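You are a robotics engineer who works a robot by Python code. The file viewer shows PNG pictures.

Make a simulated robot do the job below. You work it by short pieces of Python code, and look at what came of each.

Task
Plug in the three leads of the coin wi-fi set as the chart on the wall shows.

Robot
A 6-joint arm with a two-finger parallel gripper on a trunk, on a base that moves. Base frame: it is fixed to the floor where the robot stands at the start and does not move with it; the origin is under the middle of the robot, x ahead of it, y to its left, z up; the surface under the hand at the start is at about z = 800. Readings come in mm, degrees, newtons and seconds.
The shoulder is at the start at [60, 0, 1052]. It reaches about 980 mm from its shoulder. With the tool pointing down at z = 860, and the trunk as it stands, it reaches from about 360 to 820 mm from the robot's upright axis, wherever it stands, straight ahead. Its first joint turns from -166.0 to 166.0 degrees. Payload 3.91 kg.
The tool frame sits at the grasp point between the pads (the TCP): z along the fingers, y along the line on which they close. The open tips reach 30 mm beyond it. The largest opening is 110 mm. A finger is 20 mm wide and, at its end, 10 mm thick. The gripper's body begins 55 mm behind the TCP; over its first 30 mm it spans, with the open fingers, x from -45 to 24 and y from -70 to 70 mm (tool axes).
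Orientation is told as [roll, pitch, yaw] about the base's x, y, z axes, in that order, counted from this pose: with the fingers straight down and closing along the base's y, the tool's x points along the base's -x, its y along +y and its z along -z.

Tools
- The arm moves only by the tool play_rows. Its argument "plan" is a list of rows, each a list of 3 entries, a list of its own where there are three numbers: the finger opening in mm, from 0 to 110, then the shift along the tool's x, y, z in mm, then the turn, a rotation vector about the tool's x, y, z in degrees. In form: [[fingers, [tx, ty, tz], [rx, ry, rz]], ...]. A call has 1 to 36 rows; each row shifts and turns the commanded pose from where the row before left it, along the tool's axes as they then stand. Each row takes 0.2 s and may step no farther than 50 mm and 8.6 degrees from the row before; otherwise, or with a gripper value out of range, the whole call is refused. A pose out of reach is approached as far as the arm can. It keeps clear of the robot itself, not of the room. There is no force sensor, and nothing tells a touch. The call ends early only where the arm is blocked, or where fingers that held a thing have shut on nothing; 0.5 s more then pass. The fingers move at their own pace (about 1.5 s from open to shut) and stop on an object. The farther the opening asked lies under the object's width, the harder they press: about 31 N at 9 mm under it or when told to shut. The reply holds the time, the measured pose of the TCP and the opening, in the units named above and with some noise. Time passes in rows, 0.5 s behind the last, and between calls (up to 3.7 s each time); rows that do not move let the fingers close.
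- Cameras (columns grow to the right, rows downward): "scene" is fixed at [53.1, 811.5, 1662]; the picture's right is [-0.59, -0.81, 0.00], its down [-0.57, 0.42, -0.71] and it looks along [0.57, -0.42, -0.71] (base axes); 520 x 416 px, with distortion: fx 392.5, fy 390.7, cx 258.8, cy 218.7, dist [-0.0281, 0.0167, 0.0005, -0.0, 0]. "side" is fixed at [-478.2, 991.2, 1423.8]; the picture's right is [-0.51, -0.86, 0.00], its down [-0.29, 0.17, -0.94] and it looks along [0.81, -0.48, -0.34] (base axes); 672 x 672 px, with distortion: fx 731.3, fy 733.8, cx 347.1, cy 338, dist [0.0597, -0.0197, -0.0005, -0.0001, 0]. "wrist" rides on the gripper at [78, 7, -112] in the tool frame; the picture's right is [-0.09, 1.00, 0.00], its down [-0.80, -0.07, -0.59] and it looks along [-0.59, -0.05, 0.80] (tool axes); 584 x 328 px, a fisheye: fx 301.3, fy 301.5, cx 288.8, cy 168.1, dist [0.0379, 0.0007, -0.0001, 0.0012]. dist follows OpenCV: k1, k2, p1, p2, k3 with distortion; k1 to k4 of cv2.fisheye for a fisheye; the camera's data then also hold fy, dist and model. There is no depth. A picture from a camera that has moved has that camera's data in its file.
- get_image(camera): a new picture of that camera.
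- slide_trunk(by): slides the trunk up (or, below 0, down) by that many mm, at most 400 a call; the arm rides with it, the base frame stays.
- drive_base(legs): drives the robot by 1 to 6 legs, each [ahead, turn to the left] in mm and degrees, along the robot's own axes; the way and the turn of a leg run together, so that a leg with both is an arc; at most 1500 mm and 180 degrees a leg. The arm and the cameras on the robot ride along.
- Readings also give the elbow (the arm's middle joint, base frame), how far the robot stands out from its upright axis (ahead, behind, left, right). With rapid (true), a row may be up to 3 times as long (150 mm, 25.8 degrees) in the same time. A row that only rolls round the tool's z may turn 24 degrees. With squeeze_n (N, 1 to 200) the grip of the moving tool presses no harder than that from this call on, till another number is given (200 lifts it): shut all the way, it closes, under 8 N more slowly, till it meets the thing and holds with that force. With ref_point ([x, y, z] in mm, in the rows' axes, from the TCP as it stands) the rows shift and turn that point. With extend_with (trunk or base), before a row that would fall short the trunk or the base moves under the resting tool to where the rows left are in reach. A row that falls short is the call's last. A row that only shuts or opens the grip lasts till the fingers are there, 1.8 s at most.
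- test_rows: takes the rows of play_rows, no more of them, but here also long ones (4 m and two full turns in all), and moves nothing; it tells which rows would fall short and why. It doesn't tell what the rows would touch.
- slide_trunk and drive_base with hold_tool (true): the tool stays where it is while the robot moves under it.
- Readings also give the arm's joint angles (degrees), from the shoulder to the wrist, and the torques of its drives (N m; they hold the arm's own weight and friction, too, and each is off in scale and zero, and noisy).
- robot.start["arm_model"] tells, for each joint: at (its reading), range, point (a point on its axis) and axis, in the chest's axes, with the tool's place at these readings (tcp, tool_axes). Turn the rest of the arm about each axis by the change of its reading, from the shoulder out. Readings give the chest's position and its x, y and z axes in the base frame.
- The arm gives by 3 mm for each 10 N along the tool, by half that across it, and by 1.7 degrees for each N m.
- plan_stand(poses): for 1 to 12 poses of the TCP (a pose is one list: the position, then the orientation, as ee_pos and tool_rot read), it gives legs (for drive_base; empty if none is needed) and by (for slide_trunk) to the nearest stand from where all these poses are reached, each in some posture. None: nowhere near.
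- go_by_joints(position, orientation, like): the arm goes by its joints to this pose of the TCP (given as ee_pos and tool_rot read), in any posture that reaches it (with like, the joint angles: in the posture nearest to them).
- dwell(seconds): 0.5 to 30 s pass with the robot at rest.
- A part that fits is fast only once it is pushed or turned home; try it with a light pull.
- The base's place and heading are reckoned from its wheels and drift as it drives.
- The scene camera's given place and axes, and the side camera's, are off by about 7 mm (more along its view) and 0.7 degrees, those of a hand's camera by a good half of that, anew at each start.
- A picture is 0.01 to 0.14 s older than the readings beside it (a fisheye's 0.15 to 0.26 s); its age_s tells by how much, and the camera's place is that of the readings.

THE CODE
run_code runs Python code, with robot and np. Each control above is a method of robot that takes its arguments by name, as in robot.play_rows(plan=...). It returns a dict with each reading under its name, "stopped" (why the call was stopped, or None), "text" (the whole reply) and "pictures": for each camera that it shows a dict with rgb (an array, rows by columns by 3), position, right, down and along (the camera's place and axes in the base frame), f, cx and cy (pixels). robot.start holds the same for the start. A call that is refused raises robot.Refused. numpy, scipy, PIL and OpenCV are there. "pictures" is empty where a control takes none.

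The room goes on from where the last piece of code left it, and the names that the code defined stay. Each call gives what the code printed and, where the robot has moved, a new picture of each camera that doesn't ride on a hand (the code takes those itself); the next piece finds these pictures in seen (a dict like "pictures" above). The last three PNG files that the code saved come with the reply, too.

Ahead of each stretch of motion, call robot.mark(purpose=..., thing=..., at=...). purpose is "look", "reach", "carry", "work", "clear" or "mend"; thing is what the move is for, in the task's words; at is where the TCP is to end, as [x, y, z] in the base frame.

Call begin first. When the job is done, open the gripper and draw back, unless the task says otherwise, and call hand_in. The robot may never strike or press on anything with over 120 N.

Request:
begin()

```text
The code runs in /workdir/runs/start0.
time_s: 0.0
ee_pos: [467.3, -162.9, 1122.3]
tool_rot: [0.1, 0.0, 0.0]
opening: 109.7
joint angles: [21.8, 6.9, 0.0, 107.1, 0.0, 65.9, -21.8]
joint torques: [1.11, -12.82, -0.38, -6.52, 0.14, 0.02, -0.08]
elbow: [141.8, -31.5, 1441.3]
trunk travel left (down, up): [-477.0, 133.0]
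robot x, y, heading: [1.7, -1.3, 0.1]
stands out: [520.0, 260.0, 274.0, 263.0]
chest position: [0.6, 0.3, 1051.8]
chest axes: [[1.0, 0.0, -0.0001], [0.0, 1.0, 0.0], [0.0001, 0.0, 1.0]]
at 0 s; pictures: scene, side
```

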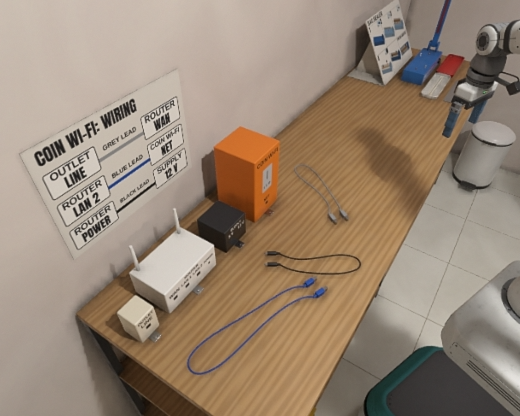

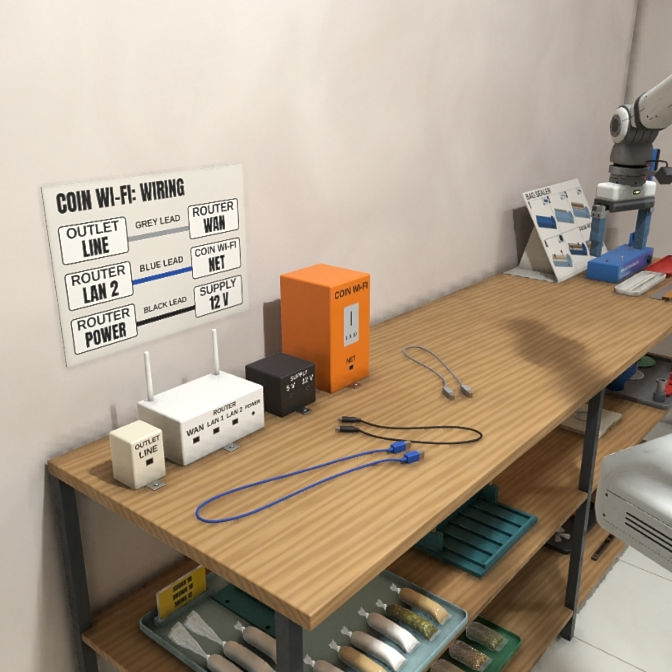

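```python
import cv2, json
from PIL import Image
s=robot.start
print(s.keys())
print(s['text'])
print(s['arm_model'])
for k,p in s['pictures'].items():
    print(k,{a:(b if a!='rgb' else b.shape) for a,b in p.items()})
w=robot.get_image(camera='wrist')
print(w.keys(), w['text'])
p=w['pictures']['wrist']
print({a:(b if a!='rgb' else b.shape) for a,b in p.items()})
def save(img,name,box=None,sc=1):
    if box: img=img[box[1]:box[3],box[0]:box[2]]
    img=cv2.resize(np.ascontiguousarray(img),None,fx=sc,fy=sc,interpolation=cv2.INTER_CUBIC)
    Image.fromarray(img).save(name)
save(p['rgb'],'w.png',None,2)
save(s['pictures']['side']['rgb'],'a.png',(90,240,510,540),3)
save(s['pictures']['scene']['rgb'],'b.png',(100,110,380,390),4)
```

```text
dict_keys(['stopped', 'text', 'time_s', 'ee_pos', 'tool_rot', 'opening', 'joint angles', 'joint torques', 'elbow', 'trunk travel left (down, up)', 'robot x, y, heading', 'stands out', 'chest position', 'chest axes', 'pictures', 'arm_model'])
time_s: 0.0
ee_pos: [467.3, -162.9, 1122.3]
tool_rot: [0.1, 0.0, 0.0]
opening: 109.7
joint angles: [21.8, 6.9, 0.0, 107.1, 0.0, 65.9, -21.8]
joint torques: [1.11, -12.82, -0.38, -6.52, 0.14, 0.02, -0.08]
elbow: [141.8, -31.5, 1441.3]
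trunk travel left (down, up): [-477.0, 133.0]
robot x, y, heading: [1.7, -1.3, 0.1]
stands out: [520.0, 260.0, 274.0, 263.0]
chest position: [0.6, 0.3, 1051.8]
chest axes: [[1.0, 0.0, -0.0001], [0.0, 1.0, 0.0], [0.0001, 0.0, 1.0]]
{'at': [21.8, 6.94, 0.0, 107.12, -0.01, 65.95, -21.79], 'range': [[-164.0, 164.0], [-84.0, 118.0], [0.0, 0.0], [2.0, 147.0], [-164.0, 164.0], [-115.0, 115.0], [-172.0, 172.0]], 'point': [[59.9, 0.0, -159.8], [59.9, 0.0, 0.2], [73.4, -5.4, 119.3], [139.6, -31.9, 392.7], [254.3, -77.8, 378.9], [467.6, -163.1, 276.4], [467.6, -163.1, 206.4]], 'axis': [[0.0001, 0.0, -1.0], [0.3714, 0.9285, 0.0], [0.0, 0.0, 0.0], [0.3714, 0.9285, 0.0], [0.8479, -0.3391, -0.4076], [0.3713, 0.9285, -0.0001], [0.0, -0.0001, -1.0]], 'slides': [False, False, False, False, False, False, False], 'tcp': [467.6, -163.1, 71.4], 'tool_axes': [[-1.0, 0.0, 0.0], [0.0, 1.0, -0.0001], [0.0, -0.0001, -1.0]]}
scene {'position': array([  53.1,  811.5, 1662. ]), 'right': array([-0.5884, -0.8086,  0.    ]), 'down': array([-0.5707,  0.4153, -0.7084]), 'along': array([ 0.5728, -0.4168, -0.7058]), 'f': 392.5, 'cx': 258.8, 'cy': 218.7, 'fy': 390.7, 'dist': array([-0.0281,  0.0167,  0.0005, -0.    ,  0.    ]), 'model': 'radial', 'age_s': 0.029, 'rgb': (416, 520, 3)}
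wrist {'position': array([ 390.2, -155.9, 1232.2]), 'right': array([ 8.89e-02,  9.96e-01, -4.00e-04]), 'down': array([ 0.8009, -0.0712,  0.5945]), 'along': array([ 0.5922, -0.0532, -0.8041]), 'f': 301.3, 'cx': 288.8, 'cy': 168.1, 'fy': 301.5, 'dist': array([ 0.0379,  0.0007, -0.0001,  0.0012]), 'model': 'fisheye', 'age_s': 0.2, 'rgb': (328, 584, 3)}
side {'position': array([-478.2,  991.2, 1423.8]), 'right': array([-0.5069, -0.862 ,  0.    ]), 'down': array([-0.2939,  0.1728, -0.9401]), 'along': array([ 0.8104, -0.4765, -0.3409]), 'f': 731.3, 'cx': 347.1, 'cy': 338.0, 'fy': 733.8, 'dist': array([ 0.0597, -0.0197, -0.0005, -0.0001,  0.    ]), 'model': 'radial', 'age_s': 0.045, 'rgb': (672, 672, 3)}
dict_keys(['stopped', 'text', 'taken', 'pictures']) taken
{'position': array([ 390.2, -155.9, 1232.2]), 'right': array([ 8.89e-02,  9.96e-01, -4.00e-04]), 'down': array([ 0.8009, -0.0712,  0.5945]), 'along': array([ 0.5922, -0.0532, -0.8041]), 'f': 301.3, 'cx': 288.8, 'cy': 168.1, 'fy': 301.5, 'dist': array([ 0.0379,  0.0007, -0.0001,  0.0012]), 'model': 'fisheye', 'age_s': 0.2, 'rgb': (328, 584, 3)}
at 0 s; pictures: w.png, a.png, b.png
```

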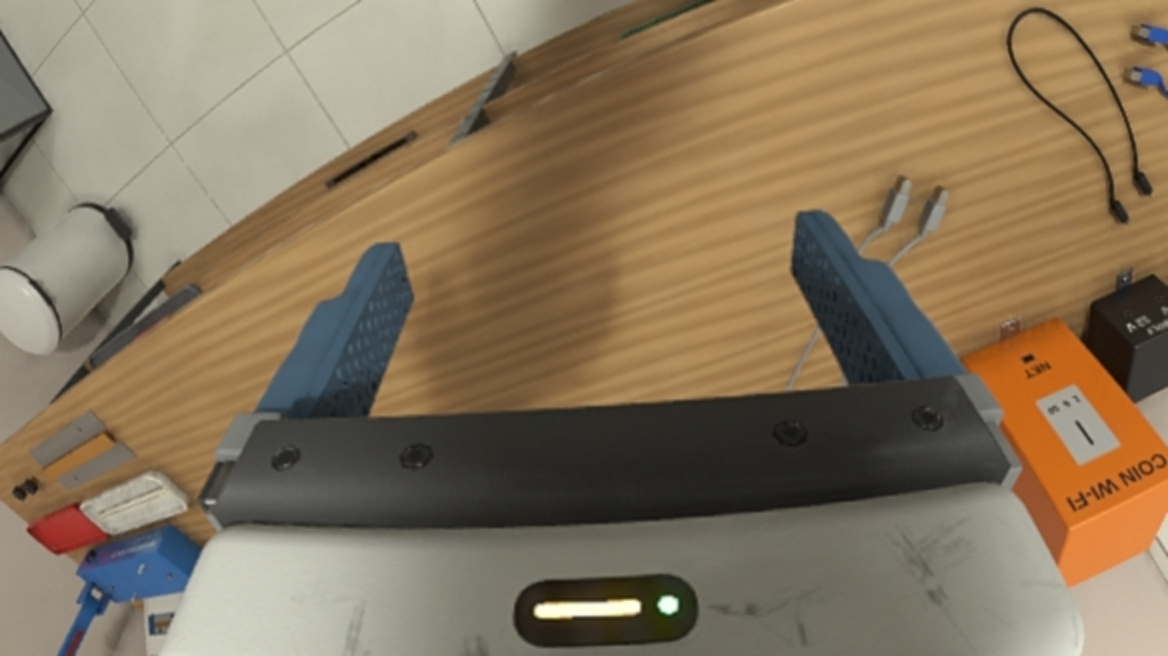

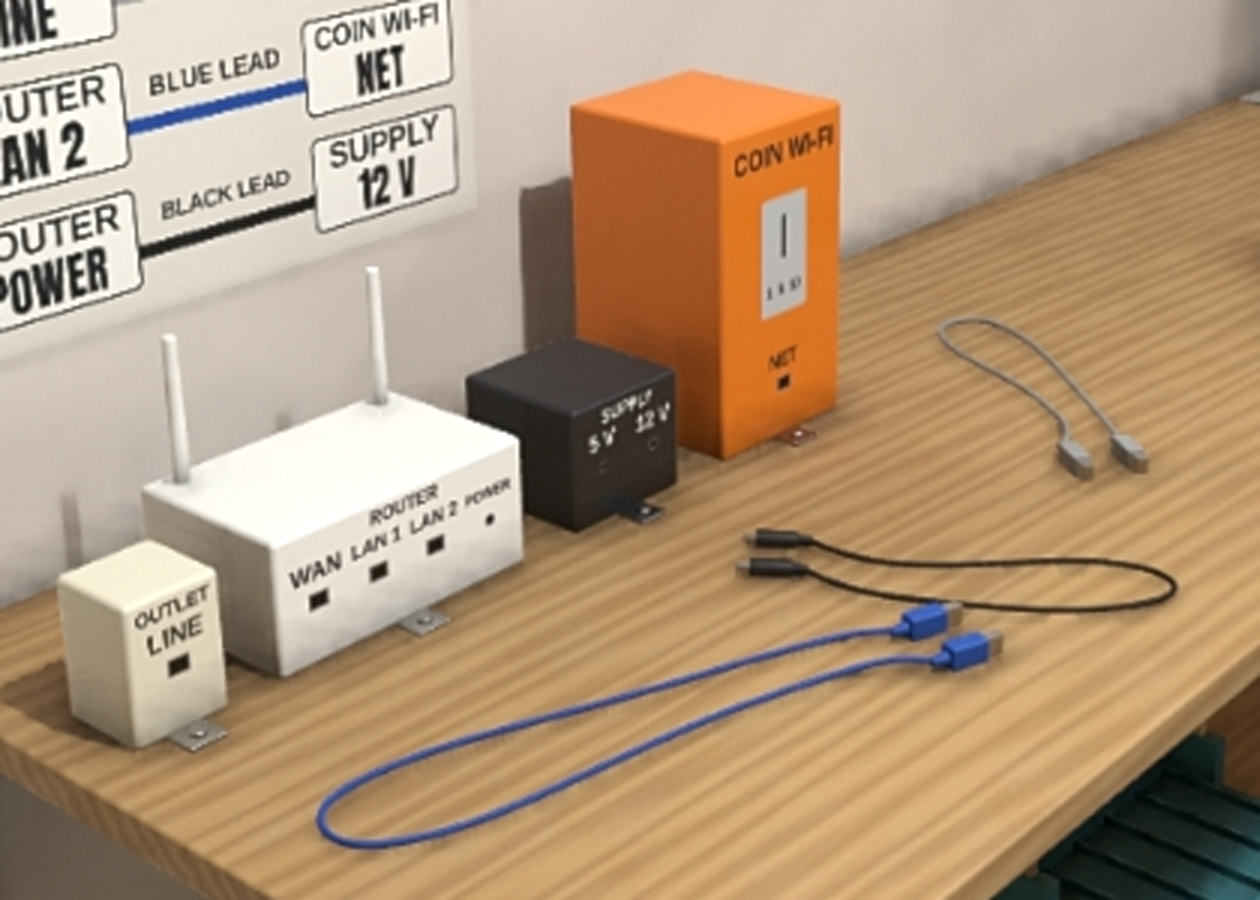

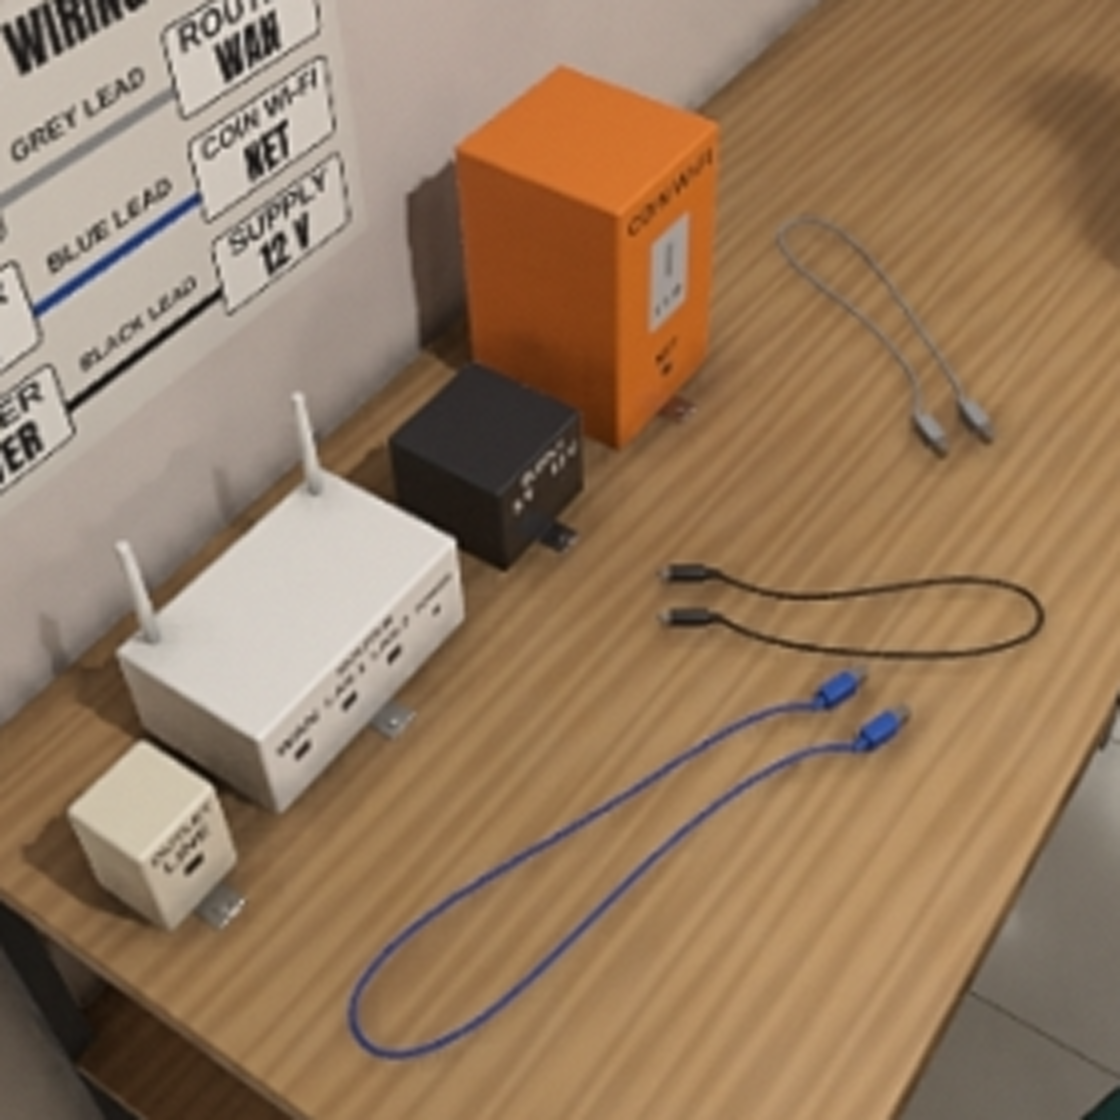

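```python
from scipy.spatial.transform import Rotation as Ro
from scipy.optimize import least_squares
np.set_printoptions(precision=2,suppress=True,linewidth=150)
def grab(cam,n=8):
    ps=[robot.get_image(camera=cam)['pictures'][cam] for i in range(n)]
    p=dict(ps[-1])
    p['img']=np.mean([q['rgb'].astype(np.float32) for q in ps],0)
    p['rgb']=np.clip(p['img']+.5,0,255).astype(np.uint8)
    for k in ['position','right','down','along']:
        p[k]=np.mean([q[k] for q in ps],0)
    p['sd']=np.std([q['position'] for q in ps],0)
    return p
def KK(p): return np.array([[p['f'],0,p['cx']],[0,p['fy'],p['cy']],[0,0,1.]])
def CR(p):
    M=np.array([p['right'],p['down'],p['along']]).T
    u,_,v=np.linalg.svd(M); return u@v
def ray(p,uv):
    uv=np.array(uv,float).reshape(-1,1,2)
    if p['model']=='fisheye': n=cv2.fisheye.undistortPoints(uv,KK(p),np.array(p['dist']))
    else: n=cv2.undistortPoints(uv,KK(p),np.array(p['dist']))
    n=np.c_[n.reshape(-1,2),np.ones(len(uv))]
    d=n@CR(p).T
    d/=np.linalg.norm(d,axis=1)[:,None]
    return d[0] if len(d)==1 else d
def proj(p,X):
    X=np.array(X,float); one=X.ndim==1
    c=(X.reshape(-1,3)-p['position'])@CR(p)
    k=p['dist']
    if p['model']=='fisheye':
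        r=np.hypot(c[:,0],c[:,1])+1e-12; th=np.arctan2(r,c[:,2])
        td=th*(1+k[0]*th**2+k[1]*th**4+k[2]*th**6+k[3]*th**8)
        x=c[:,0]/r*td;y=c[:,1]/r*td
    else:
        a=c[:,0]/c[:,2];b=c[:,1]/c[:,2];r2=a*a+b*b
        g=1+k[0]*r2+k[1]*r2**2+k[4]*r2**3
        x=a*g+2*k[2]*a*b+k[3]*(r2+2*a*a); y=b*g+k[2]*(r2+2*b*b)+2*k[3]*a*b
    o=np.c_[x*p['f']+p['cx'],y*p['fy']+p['cy']]
    return o[0] if one else o
def onz(p,uv,z):
    d=ray(p,uv); return p['position']+d*((z-p['position'][2])/d[2])
def tri(obs):
    A=np.zeros((3,3));b=np.zeros(3)
    for p,uv in obs:
        d=ray(p,uv);M=np.eye(3)-np.outer(d,d);A+=M;b+=M@p['position']
    X=np.linalg.solve(A,b)
    return X,[np.round(proj(p,X)-uv,1) for p,uv in obs]
def zoom(p,name,box,sc,step=10,gam=1.0,pts=None,flip=False,ret=False,lines=None):
    img=p['img'] if 'img' in p else p['rgb'].astype(np.float32)
    x0,y0,x1,y1=[int(v) for v in box]
    x0=max(x0,0);y0=max(y0,0);x1=min(x1,img.shape[1]);y1=min(y1,img.shape[0])
    im=cv2.resize(np.ascontiguousarray(img[y0:y1,x0:x1]),None,fx=sc,fy=sc,interpolation=cv2.INTER_CUBIC)
    im=(np.clip(im/255,0,1)**gam*255).astype(np.uint8)
    H,W=im.shape[:2]
    if flip: im=np.ascontiguousarray(im[::-1,::-1])
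    def T(u,v):
        a=(u-x0+.5)*sc-.5;b=(v-y0+.5)*sc-.5
        if flip:a=W-1-a;b=H-1-b
        return int(round(a)),int(round(b))
    for u in range(-(-x0//step)*step,x1,step):
        a=T(u,0)[0];cv2.line(im,(a,0),(a,8),(255,255,0),1);cv2.putText(im,str(u),(a-12,20),0,.4,(255,255,0),1)
    for v in range(-(-y0//step)*step,y1,step):
        b=T(0,v)[1];cv2.line(im,(0,b),(8,b),(255,255,0),1);cv2.putText(im,str(v),(10,b+4),0,.4,(255,255,0),1)
    if pts is not None:
        for u,v in np.array(pts).reshape(-1,2): cv2.drawMarker(im,T(u,v),(255,0,0),cv2.MARKER_CROSS,9,1)
    if lines is not None:
        for L in lines:
            for a,b in zip(L[:-1],L[1:]): cv2.line(im,T(*a),T(*b),(0,255,0),1,cv2.LINE_AA)
    if ret: return im
    Image.fromarray(im).save(name)
def unz(box,sc,xy):
    return np.array([(xy[0]+.5)/sc-.5+box[0],(xy[1]+.5)/sc-.5+box[1]])
S0=grab('scene',16);D0=grab('side',16);W0=grab('wrist',16)
print(W0['sd'])
zoom(D0,'a.png',(100,360,280,500),7)
zoom(D0,'b.png',(230,255,400,425),7)
zoom(S0,'c.png',(105,200,255,350),8)
```

```text
[0. 0. 0.]
at 0 s; pictures: a.png, b.png, c.png
```

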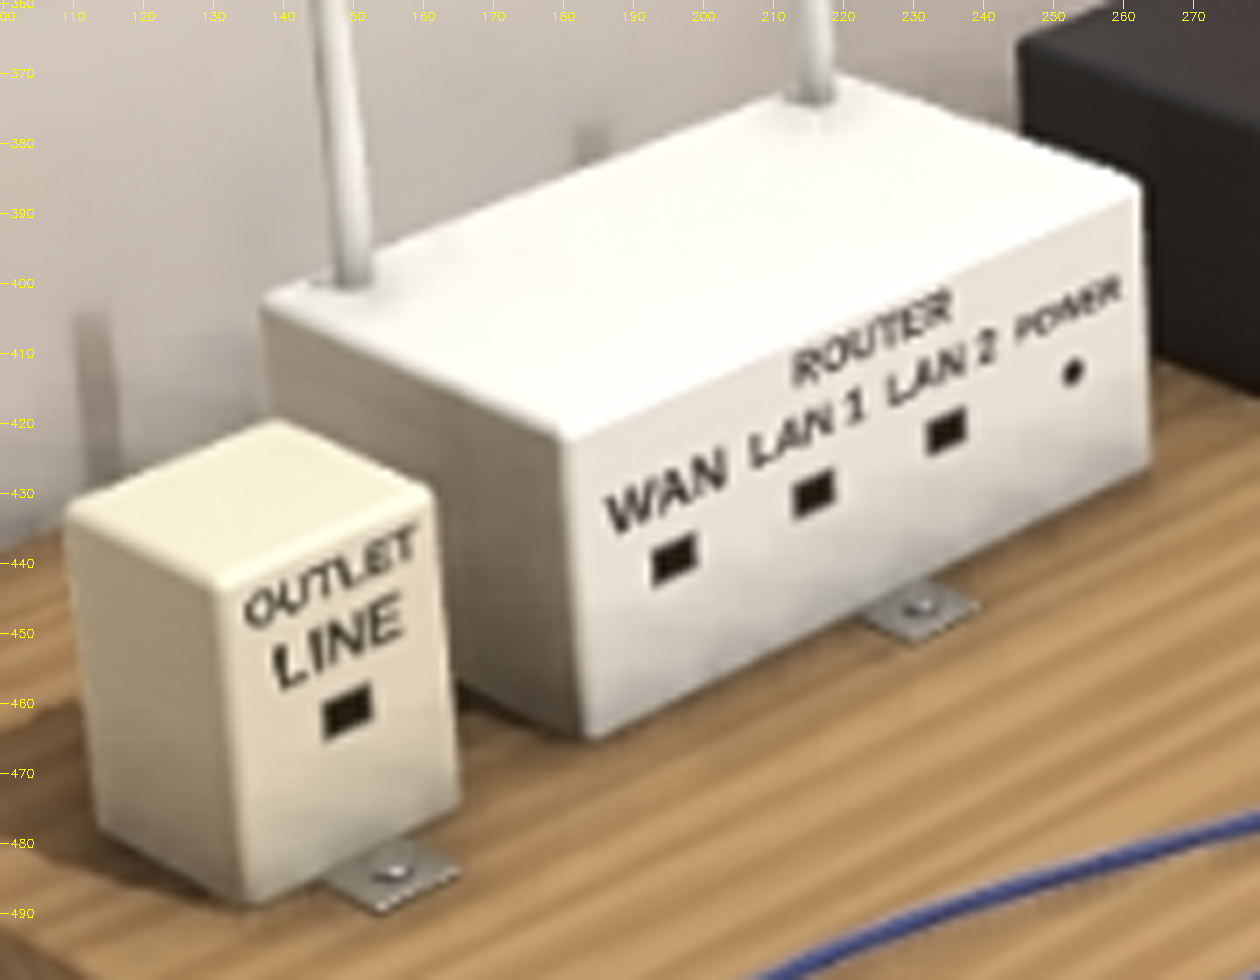

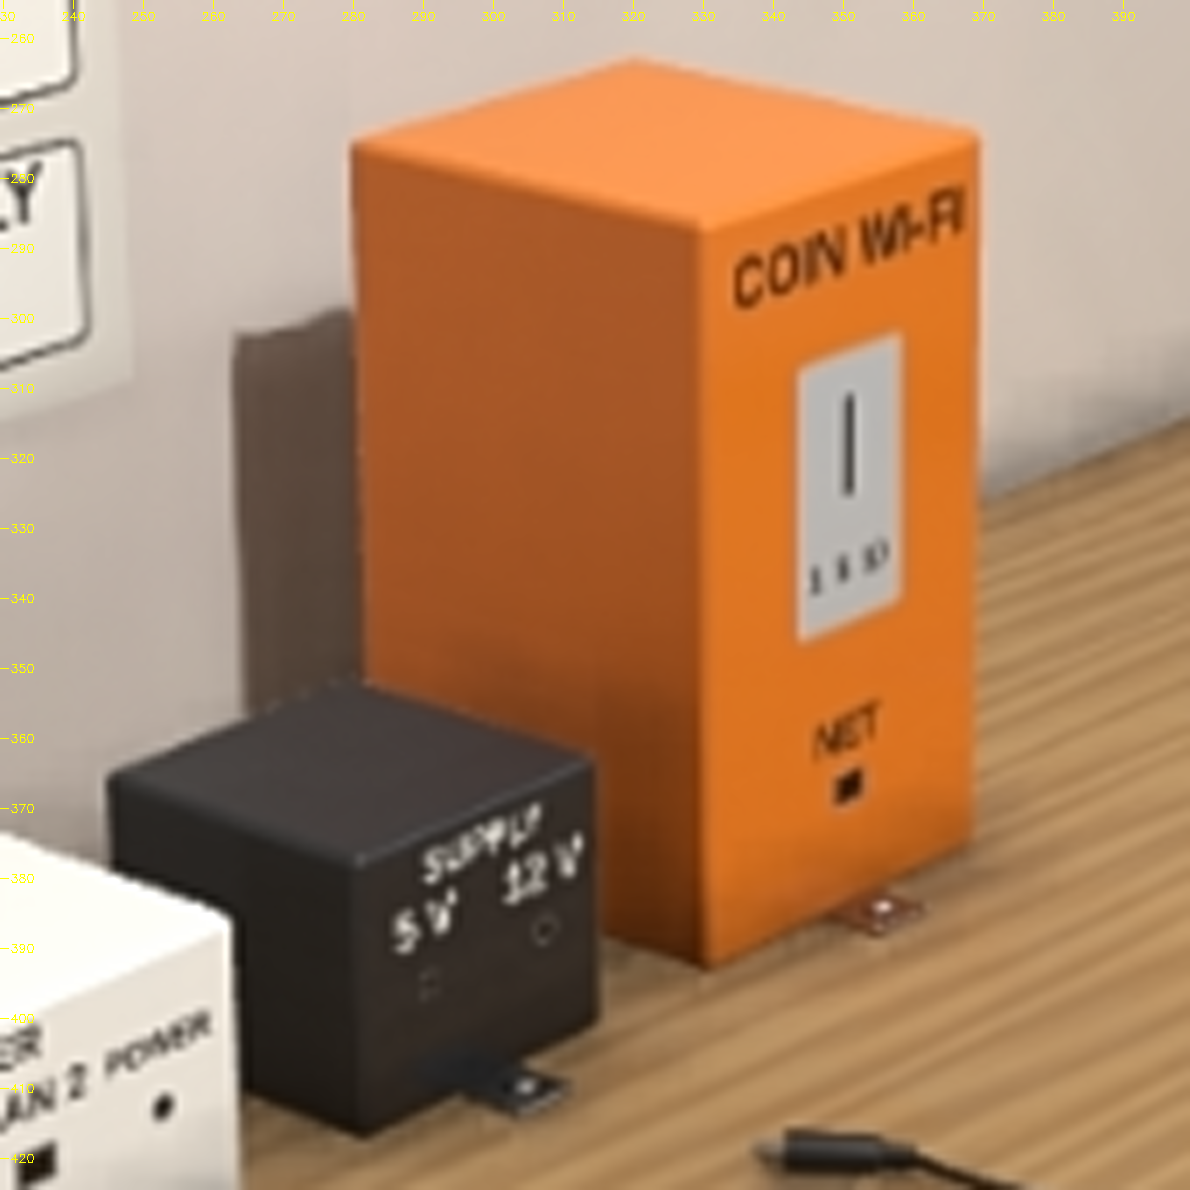

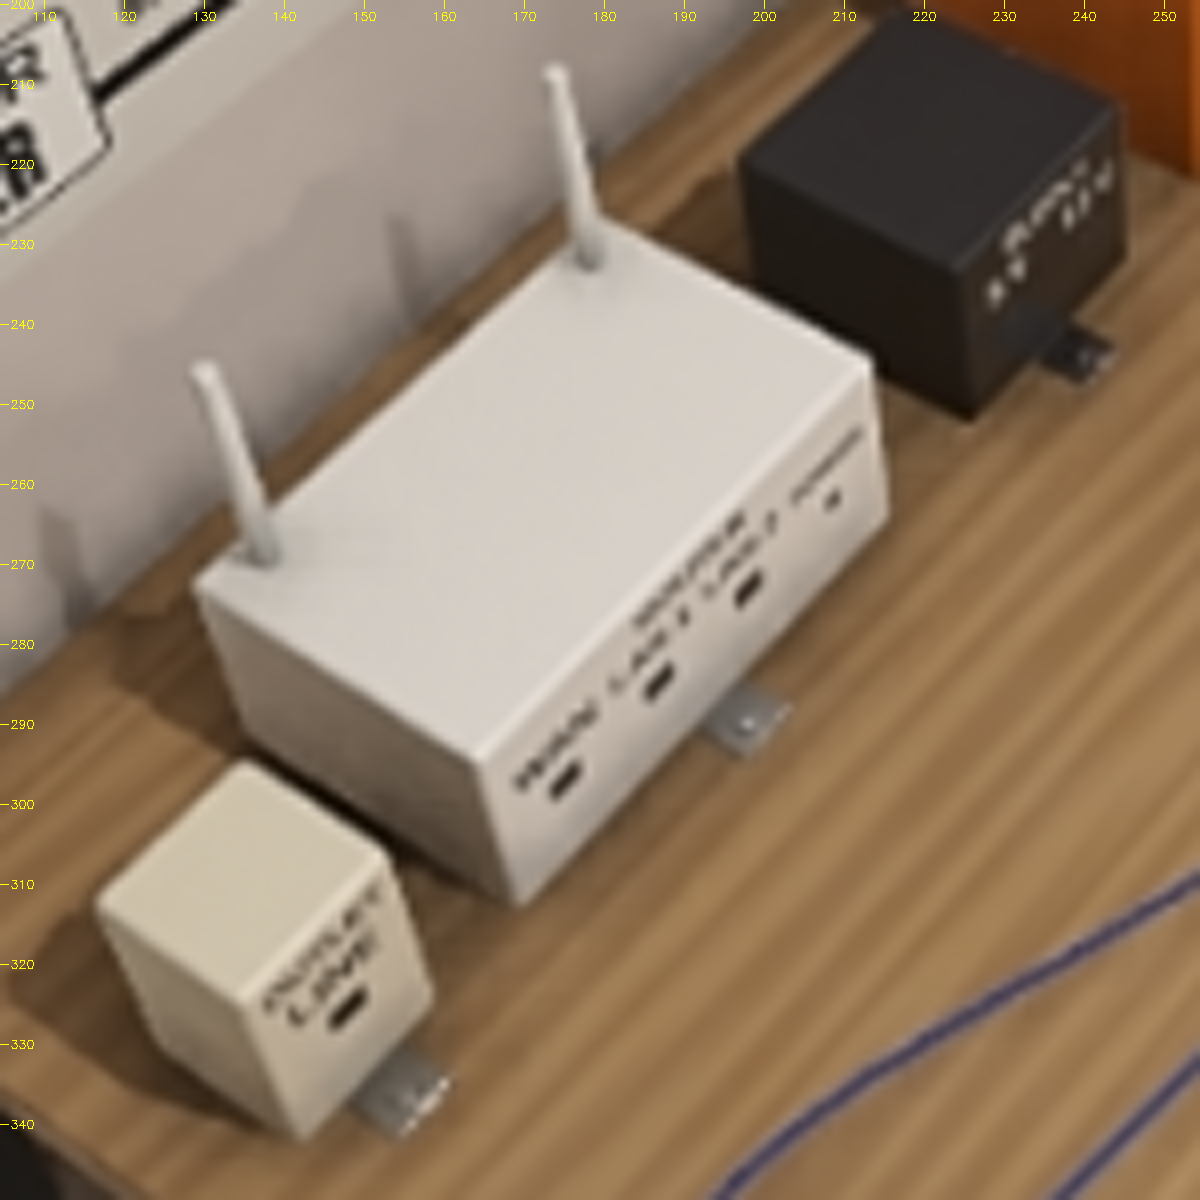

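```python
zoom(D0,'a.png',(325,340,495,475),7)
zoom(S0,'b.png',(205,120,370,310),6)
zoom(W0,'c.png',(420,0,584,300),4)
```

```text
at 0 s; pictures: a.png, b.png, c.png
```

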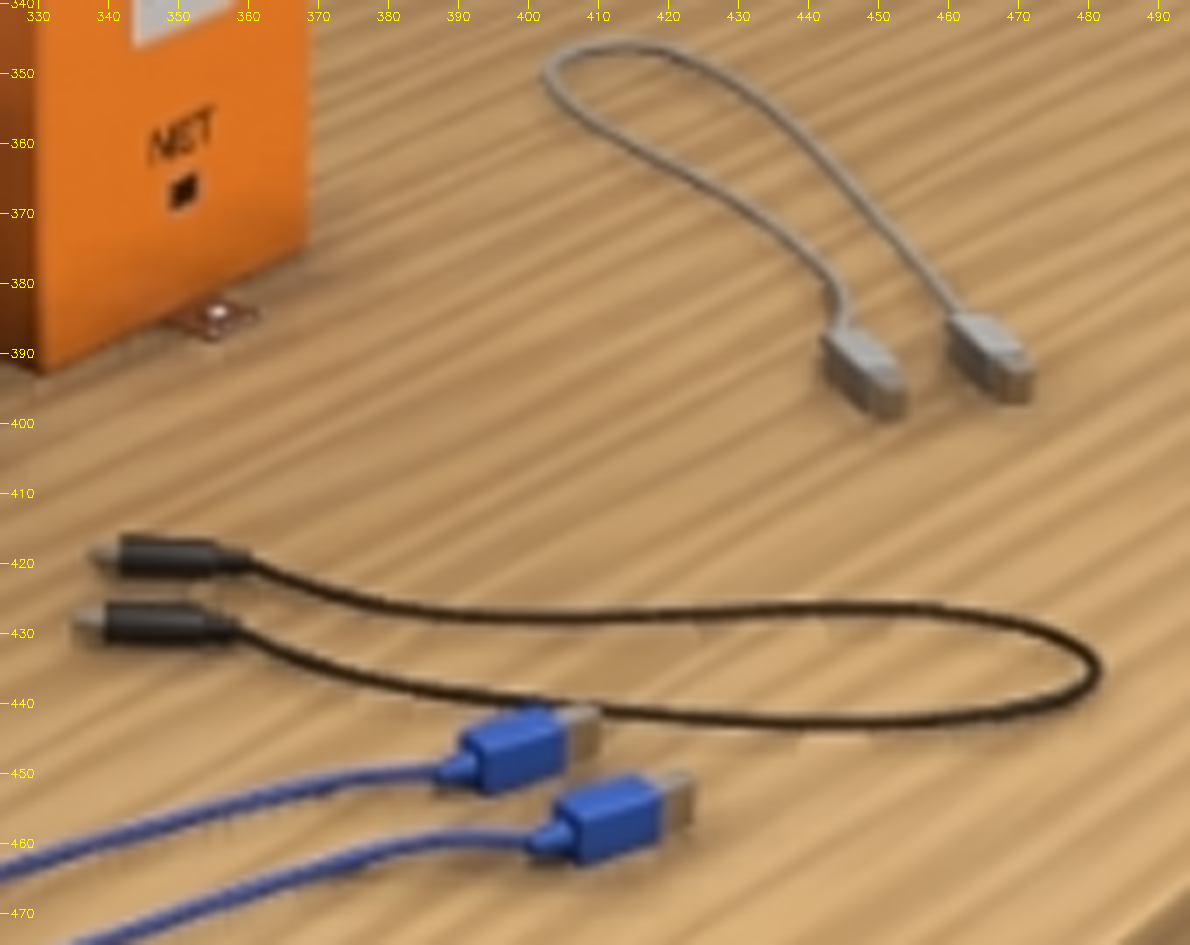

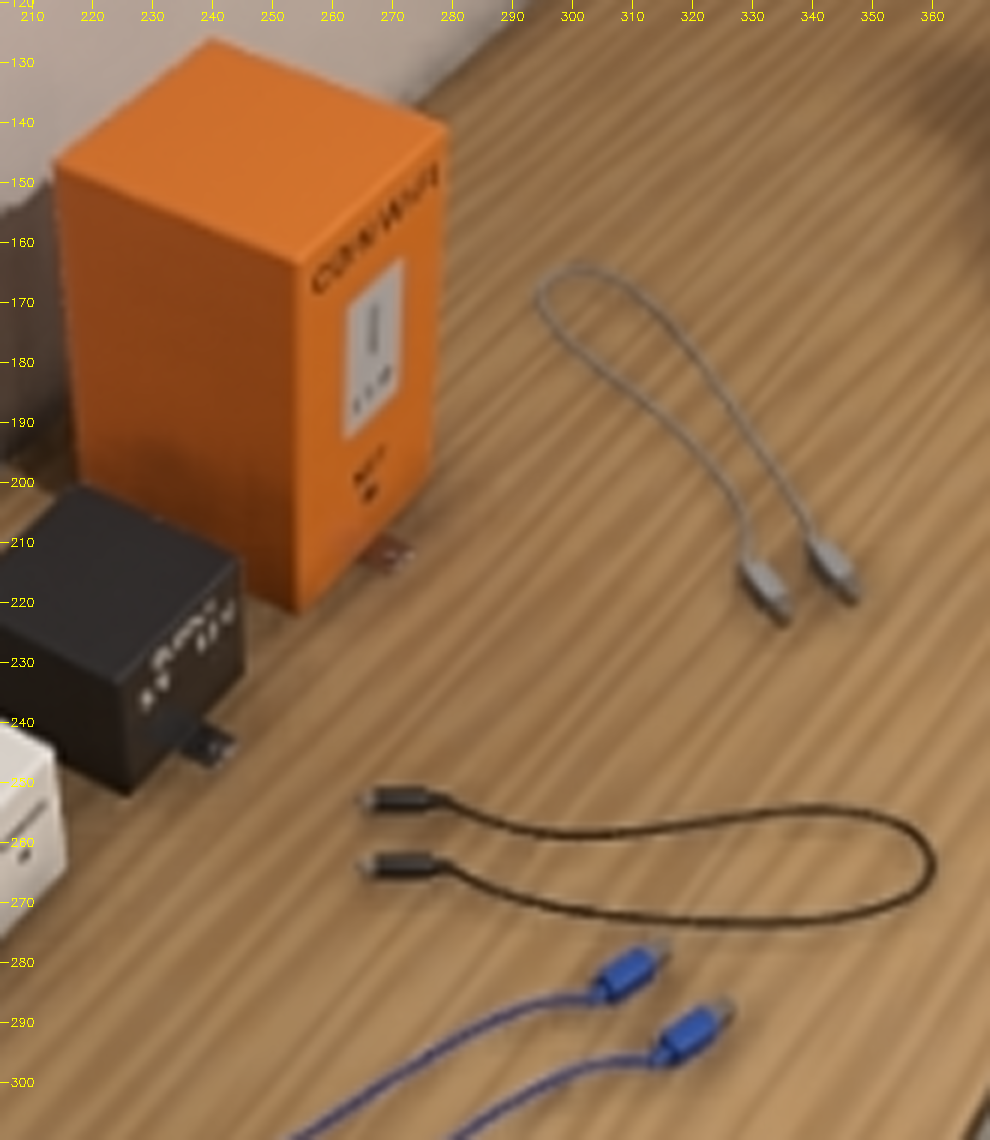

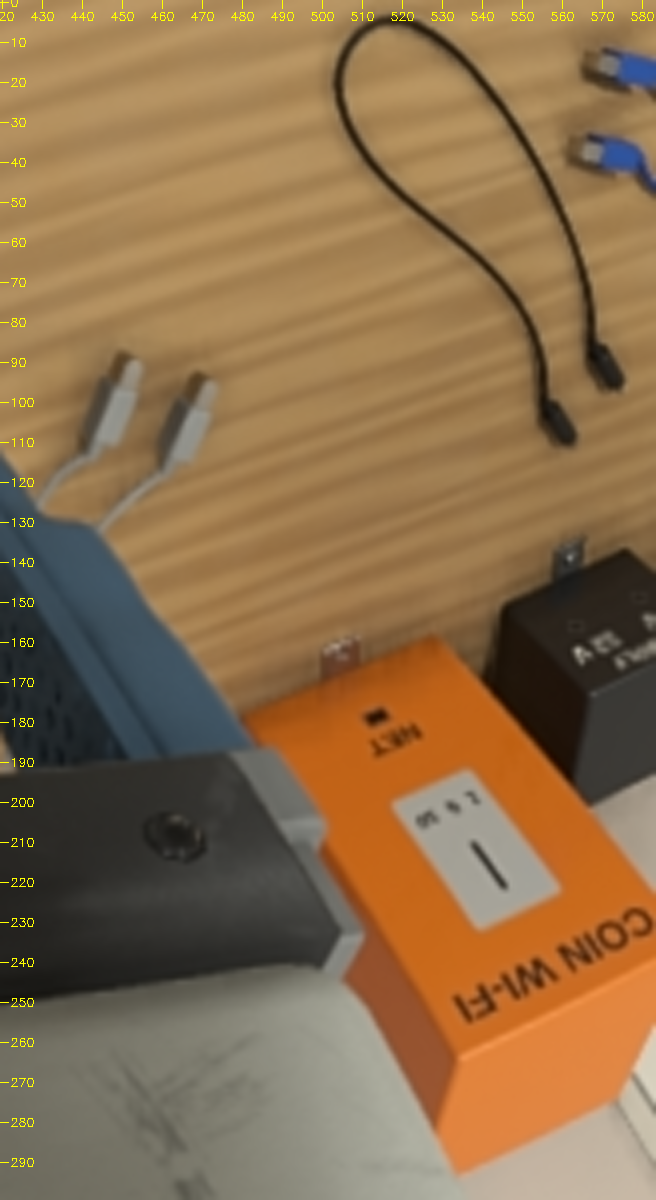

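```python
A=lambda x,y:(D0,unz((100,360),7,(x,y)))
B=lambda x,y:(D0,unz((230,255),7,(x,y)))
C=lambda x,y:(S0,unz((105,200),8,(x,y)))
A2=lambda x,y:(D0,unz((325,340),7,(x,y)))
B2=lambda x,y:(S0,unz((205,120),6,(x,y)))
C2=lambda x,y:(W0,unz((420,0),4,(x,y)))
OB={
'LINE':[A(347,712),C(348,1009)],
'WAN':[A(674,560),C(565,780)],
'LAN1':[A(814,494),C(658,682)],
'LAN2':[A(946,431),C(748,590)],
'POWER':[A(1073,373),C(833,499)],
'NET':[B(848,787),B2(370,492),C2(376,716)],
'12V':[B(544,930),C2(575,626)],
'5V':[B(430,984),C2(640,597)],
'r_tl':[A(567,438),C(477,760)],
'r_tr':[A(1140,185),C(871,361)],
'r_bl':[A(590,742),C(518,908)],
'r_br':[A(1152,465),C(889,519)],
'c_tl':[B(704,229),B2(299,266)],
'c_tr':[B(980,134),B2(450,126),C2(458,1056)],
'c_bl':[B(708,970),B2(299,615),C2(435,634)],
'c_br':[B(972,845),B2(432,469),C2(243,718)],
'c_trb':[B(637,57),B2(212,38),C2(456,1174)],
'c_scr':[B(883,907),B2(390,553),C2(342,652)],
's_scr':[B(526,1086),B2(212,746),C2(570,558)],
'slot':[B(849,444),B2(374,329),C2(489,865)],
'g1':[A2(856,362),B2(762,586),C2(188,434)],
'g2':[A2(982,348),B2(829,564),C2(112,413)],
'g1t':[A2(890,402),B2(783,616),C2(205,376)],
'g2t':[A2(1017,386),B2(853,595),C2(129,355)],
'k1':[A2(168,557),B2(400,798),C2(560,423)],
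'k2':[A2(152,624),B2(402,865),C2(607,367)],
'k1t':[A2(90,555),B2(358,798)],
'k2t':[A2(74,623),B2(359,865)],
'b1':[A2(515,749),B2(627,973),C2(618,155)],
'b2':[A2(610,819),B2(693,1033),C2(635,70)],
'b1t':[A2(592,727),B2(664,950),C2(572,150)],
'b2t':[A2(687,795),B2(730,1008),C2(587,63)],
}
P0={}
for k,o in OB.items():
    X,e=tri(o);P0[k]=X;print(k,X,e)
for n,uv in [('corner',(307,626)),('edge',(672,337)),('backcorner',(48,462)),('back',(505,272))]:
    print(n,onz(D0,uv,800))
```

```text
LINE [587.42 739.64 833.79] [array([-2.8,  0.1]), array([ 1.9, -0.4])]
WAN [622.48 649.86 832.32] [array([-2.8,  0.2]), array([ 1.9, -0.4])]
LAN1 [638.49 608.01 832.1 ] [array([-2.8,  0.2]), array([ 1.9, -0.4])]
LAN2 [653.43 566.41 832.55] [array([-2.7,  0.3]), array([ 1.8, -0.4])]
POWER [671.32 523.39 830.85] [array([-2.6,  0.3]), array([ 1.8, -0.4])]
NET [751.46 265.44 843.1 ] [array([-2.5, -0.8]), array([2.5, 2.5]), array([-0.3,  3.4])]
12V [698.21 389.84 841.85] [array([0.2, 0.3]), array([0.2, 0.3])]
5V [681.03 434.31 842.92] [array([0., 0.]), array([0., 0.])]
r_tl [614.46 676.02 875.49] [array([-2.9,  0.1]), array([ 2. , -0.4])]
r_tr [681.55 497.76 875.19] [array([-2.7,  0.3]), array([ 1.8, -0.4])]
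r_bl [614.45 676.82 793.99] [array([-3. ,  0.2]), array([ 2. , -0.5])]
r_br [679.32 499.05 794.03] [array([-2.8,  0.4]), array([ 1.9, -0.5])]
c_tl [ 748.94  314.11 1021.38] [array([-2.3,  0.6]), array([ 1.7, -0.5])]
c_tr [ 774.34  205.95 1029.67] [array([-2.3,  0.1]), array([2.2, 2.6]), array([-0.2,  4.8])]
c_bl [731.07 325.29 805.46] [array([-2.5, -1.2]), array([2.5, 2.5]), array([-0.4,  2.9])]
c_br [774.35 206.87 807.3 ] [array([-2.5, -2.4]), array([2.2, 3.3]), array([-1. ,  3.1])]
c_trb [ 882.07  265.74 1039.03] [array([-3.2, -0.7]), array([2.9, 4.5]), array([-0.5,  6.3])]
c_scr [738.09 261.01 807.36] [array([-2.5, -0.6]), array([2.7, 2.4]), array([-0.1,  3.7])]
s_scr [684.54 409.91 806.78] [array([-2.8, -0.9]), array([2.7, 1.9]), array([-0.2,  2.3])]
slot [751.68 265.22 950.32] [array([-2.6, -0.4]), array([2.5, 2.3]), array([-0.2,  3.7])]
g1 [605.15 124.39 812.82] [array([-3. , -1.2]), array([2.5, 1.8]), array([-0.7,  2.3])]
g2 [595.67  85.37 812.49] [array([-3. , -1.4]), array([2.6, 2.1]), array([-0.8,  2.8])]
g1t [582.   129.59 810.44] [array([-2.9, -1.3]), array([3. , 2.4]), array([-0.5,  3.7])]
g2t [572.2   90.52 810.56] [array([-2.8, -1.4]), array([2.8, 2.4]), array([-0.5,  3.6])]
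k1 [603.08 358.21 808.84] [array([-2.8, -1.3]), array([2.8, 2.2]), array([-0.4,  2.7])]
k2 [571.67 381.38 808.31] [array([-2.7, -1.2]), array([2.7, 2.1]), array([-0.4,  2.5])]
k1t [634.98 363.36 793.5 ] [array([-2.2,  0.5]), array([ 1.5, -0.4])]
k2t [601.63 387.46 793.51] [array([-2.3,  0.5]), array([ 1.5, -0.4])]
b1 [464.45 339.87 811.66] [array([-3.3, -2.1]), array([2.6, 1.9]), array([-1. ,  1.4])]
b2 [424.52 338.54 811.51] [array([-3.1, -2.5]), array([2.3, 1.9]), array([-1.3,  0.9])]
b1t [467.14 314.28 807.37] [array([-3.2, -0.9]), array([2.8, 1.4]), array([-0.5,  1.8])]
b2t [427.39 312.64 807.03] [array([-2.8, -1.2]), array([2.5, 1.4]), array([-0.6,  1.6])]
corner [160.28 671.41 800.  ]
edge [ 601.31 -579.91  800.  ]
backcorner [731.77 867.53 800.  ]
back [1290.27 -655.53  800.  ]
at 0 s; pictures: none, as the robot has not moved
```

```python
zoom(S0,'a.png',(330,240,520,416),6)
zoom(D0,'b.png',(560,40,672,290),5)
zoom(D0,'c.png',(500,380,672,672),4)
for z in [200,250,300,350,400]:
    print(z,[onz(S0,uv,z)[:2].round() for uv in [(365,398),(370,388),(425,347),(436,346),(368,414)]])
def Rtool(yaw,tilt,roll=0):
    # plug axis along yaw; fingers lean forward by tilt
    R0=np.diag([-1.,1,-1])
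    return Ro.from_euler('z',yaw,degrees=True).as_matrix()@Ro.from_euler('x',roll,degrees=True).as_matrix()@Ro.from_euler('y',-tilt,degrees=True).as_matrix()@R0
def rpy(R): return Ro.from_matrix(R@np.diag([-1.,1,-1])).as_euler('xyz',degrees=True)
def Rof(r): return Ro.from_euler('xyz',r,degrees=True).as_matrix()@np.diag([-1.,1,-1])
def dirv(y): return np.array([np.cos(np.radians(y)),np.sin(np.radians(y)),0])
poses={}
for k,y in [('g2',167),('g1',167),('b1',-85),('b2',-85),('k1',54),('k2',54)]:
    R=Rtool(y,30);poses[k]=(np.r_[P0[k][:2],807]-R[:,2]*28,R)
for k in ['LINE','WAN','LAN2','NET','POWER','12V']:
    R=Rtool(20,30);poses[k]=(np.r_[P0[k][:2],840]-dirv(20)*14-R[:,2]*28,R)
r=robot.plan_stand(poses=[list(map(float,np.r_[p,rpy(R)])) for p,R in poses.values()])
print(r['text'])
```

```text
200 [array([264., 181.]), array([278., 140.]), array([ 261., -160.]), array([ 237., -199.]), array([219., 214.])]
250 [array([257., 203.]), array([271., 163.]), array([ 254., -126.]), array([ 231., -164.]), array([214., 234.])]
300 [array([250., 224.]), array([263., 186.]), array([247., -93.]), array([ 225., -130.]), array([208., 255.])]
350 [array([243., 246.]), array([255., 208.]), array([239., -60.]), array([218., -95.]), array([202., 275.])]
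400 [array([235., 267.]), array([248., 231.]), array([232., -27.]), array([212., -60.]), array([197., 295.])]
legs: [[0.0, 45.0], [106.1, 0.0], [0.0, -30.0]]
by: -100.0
at 0 s; pictures: scene, side, a.png, b.png, c.png
```

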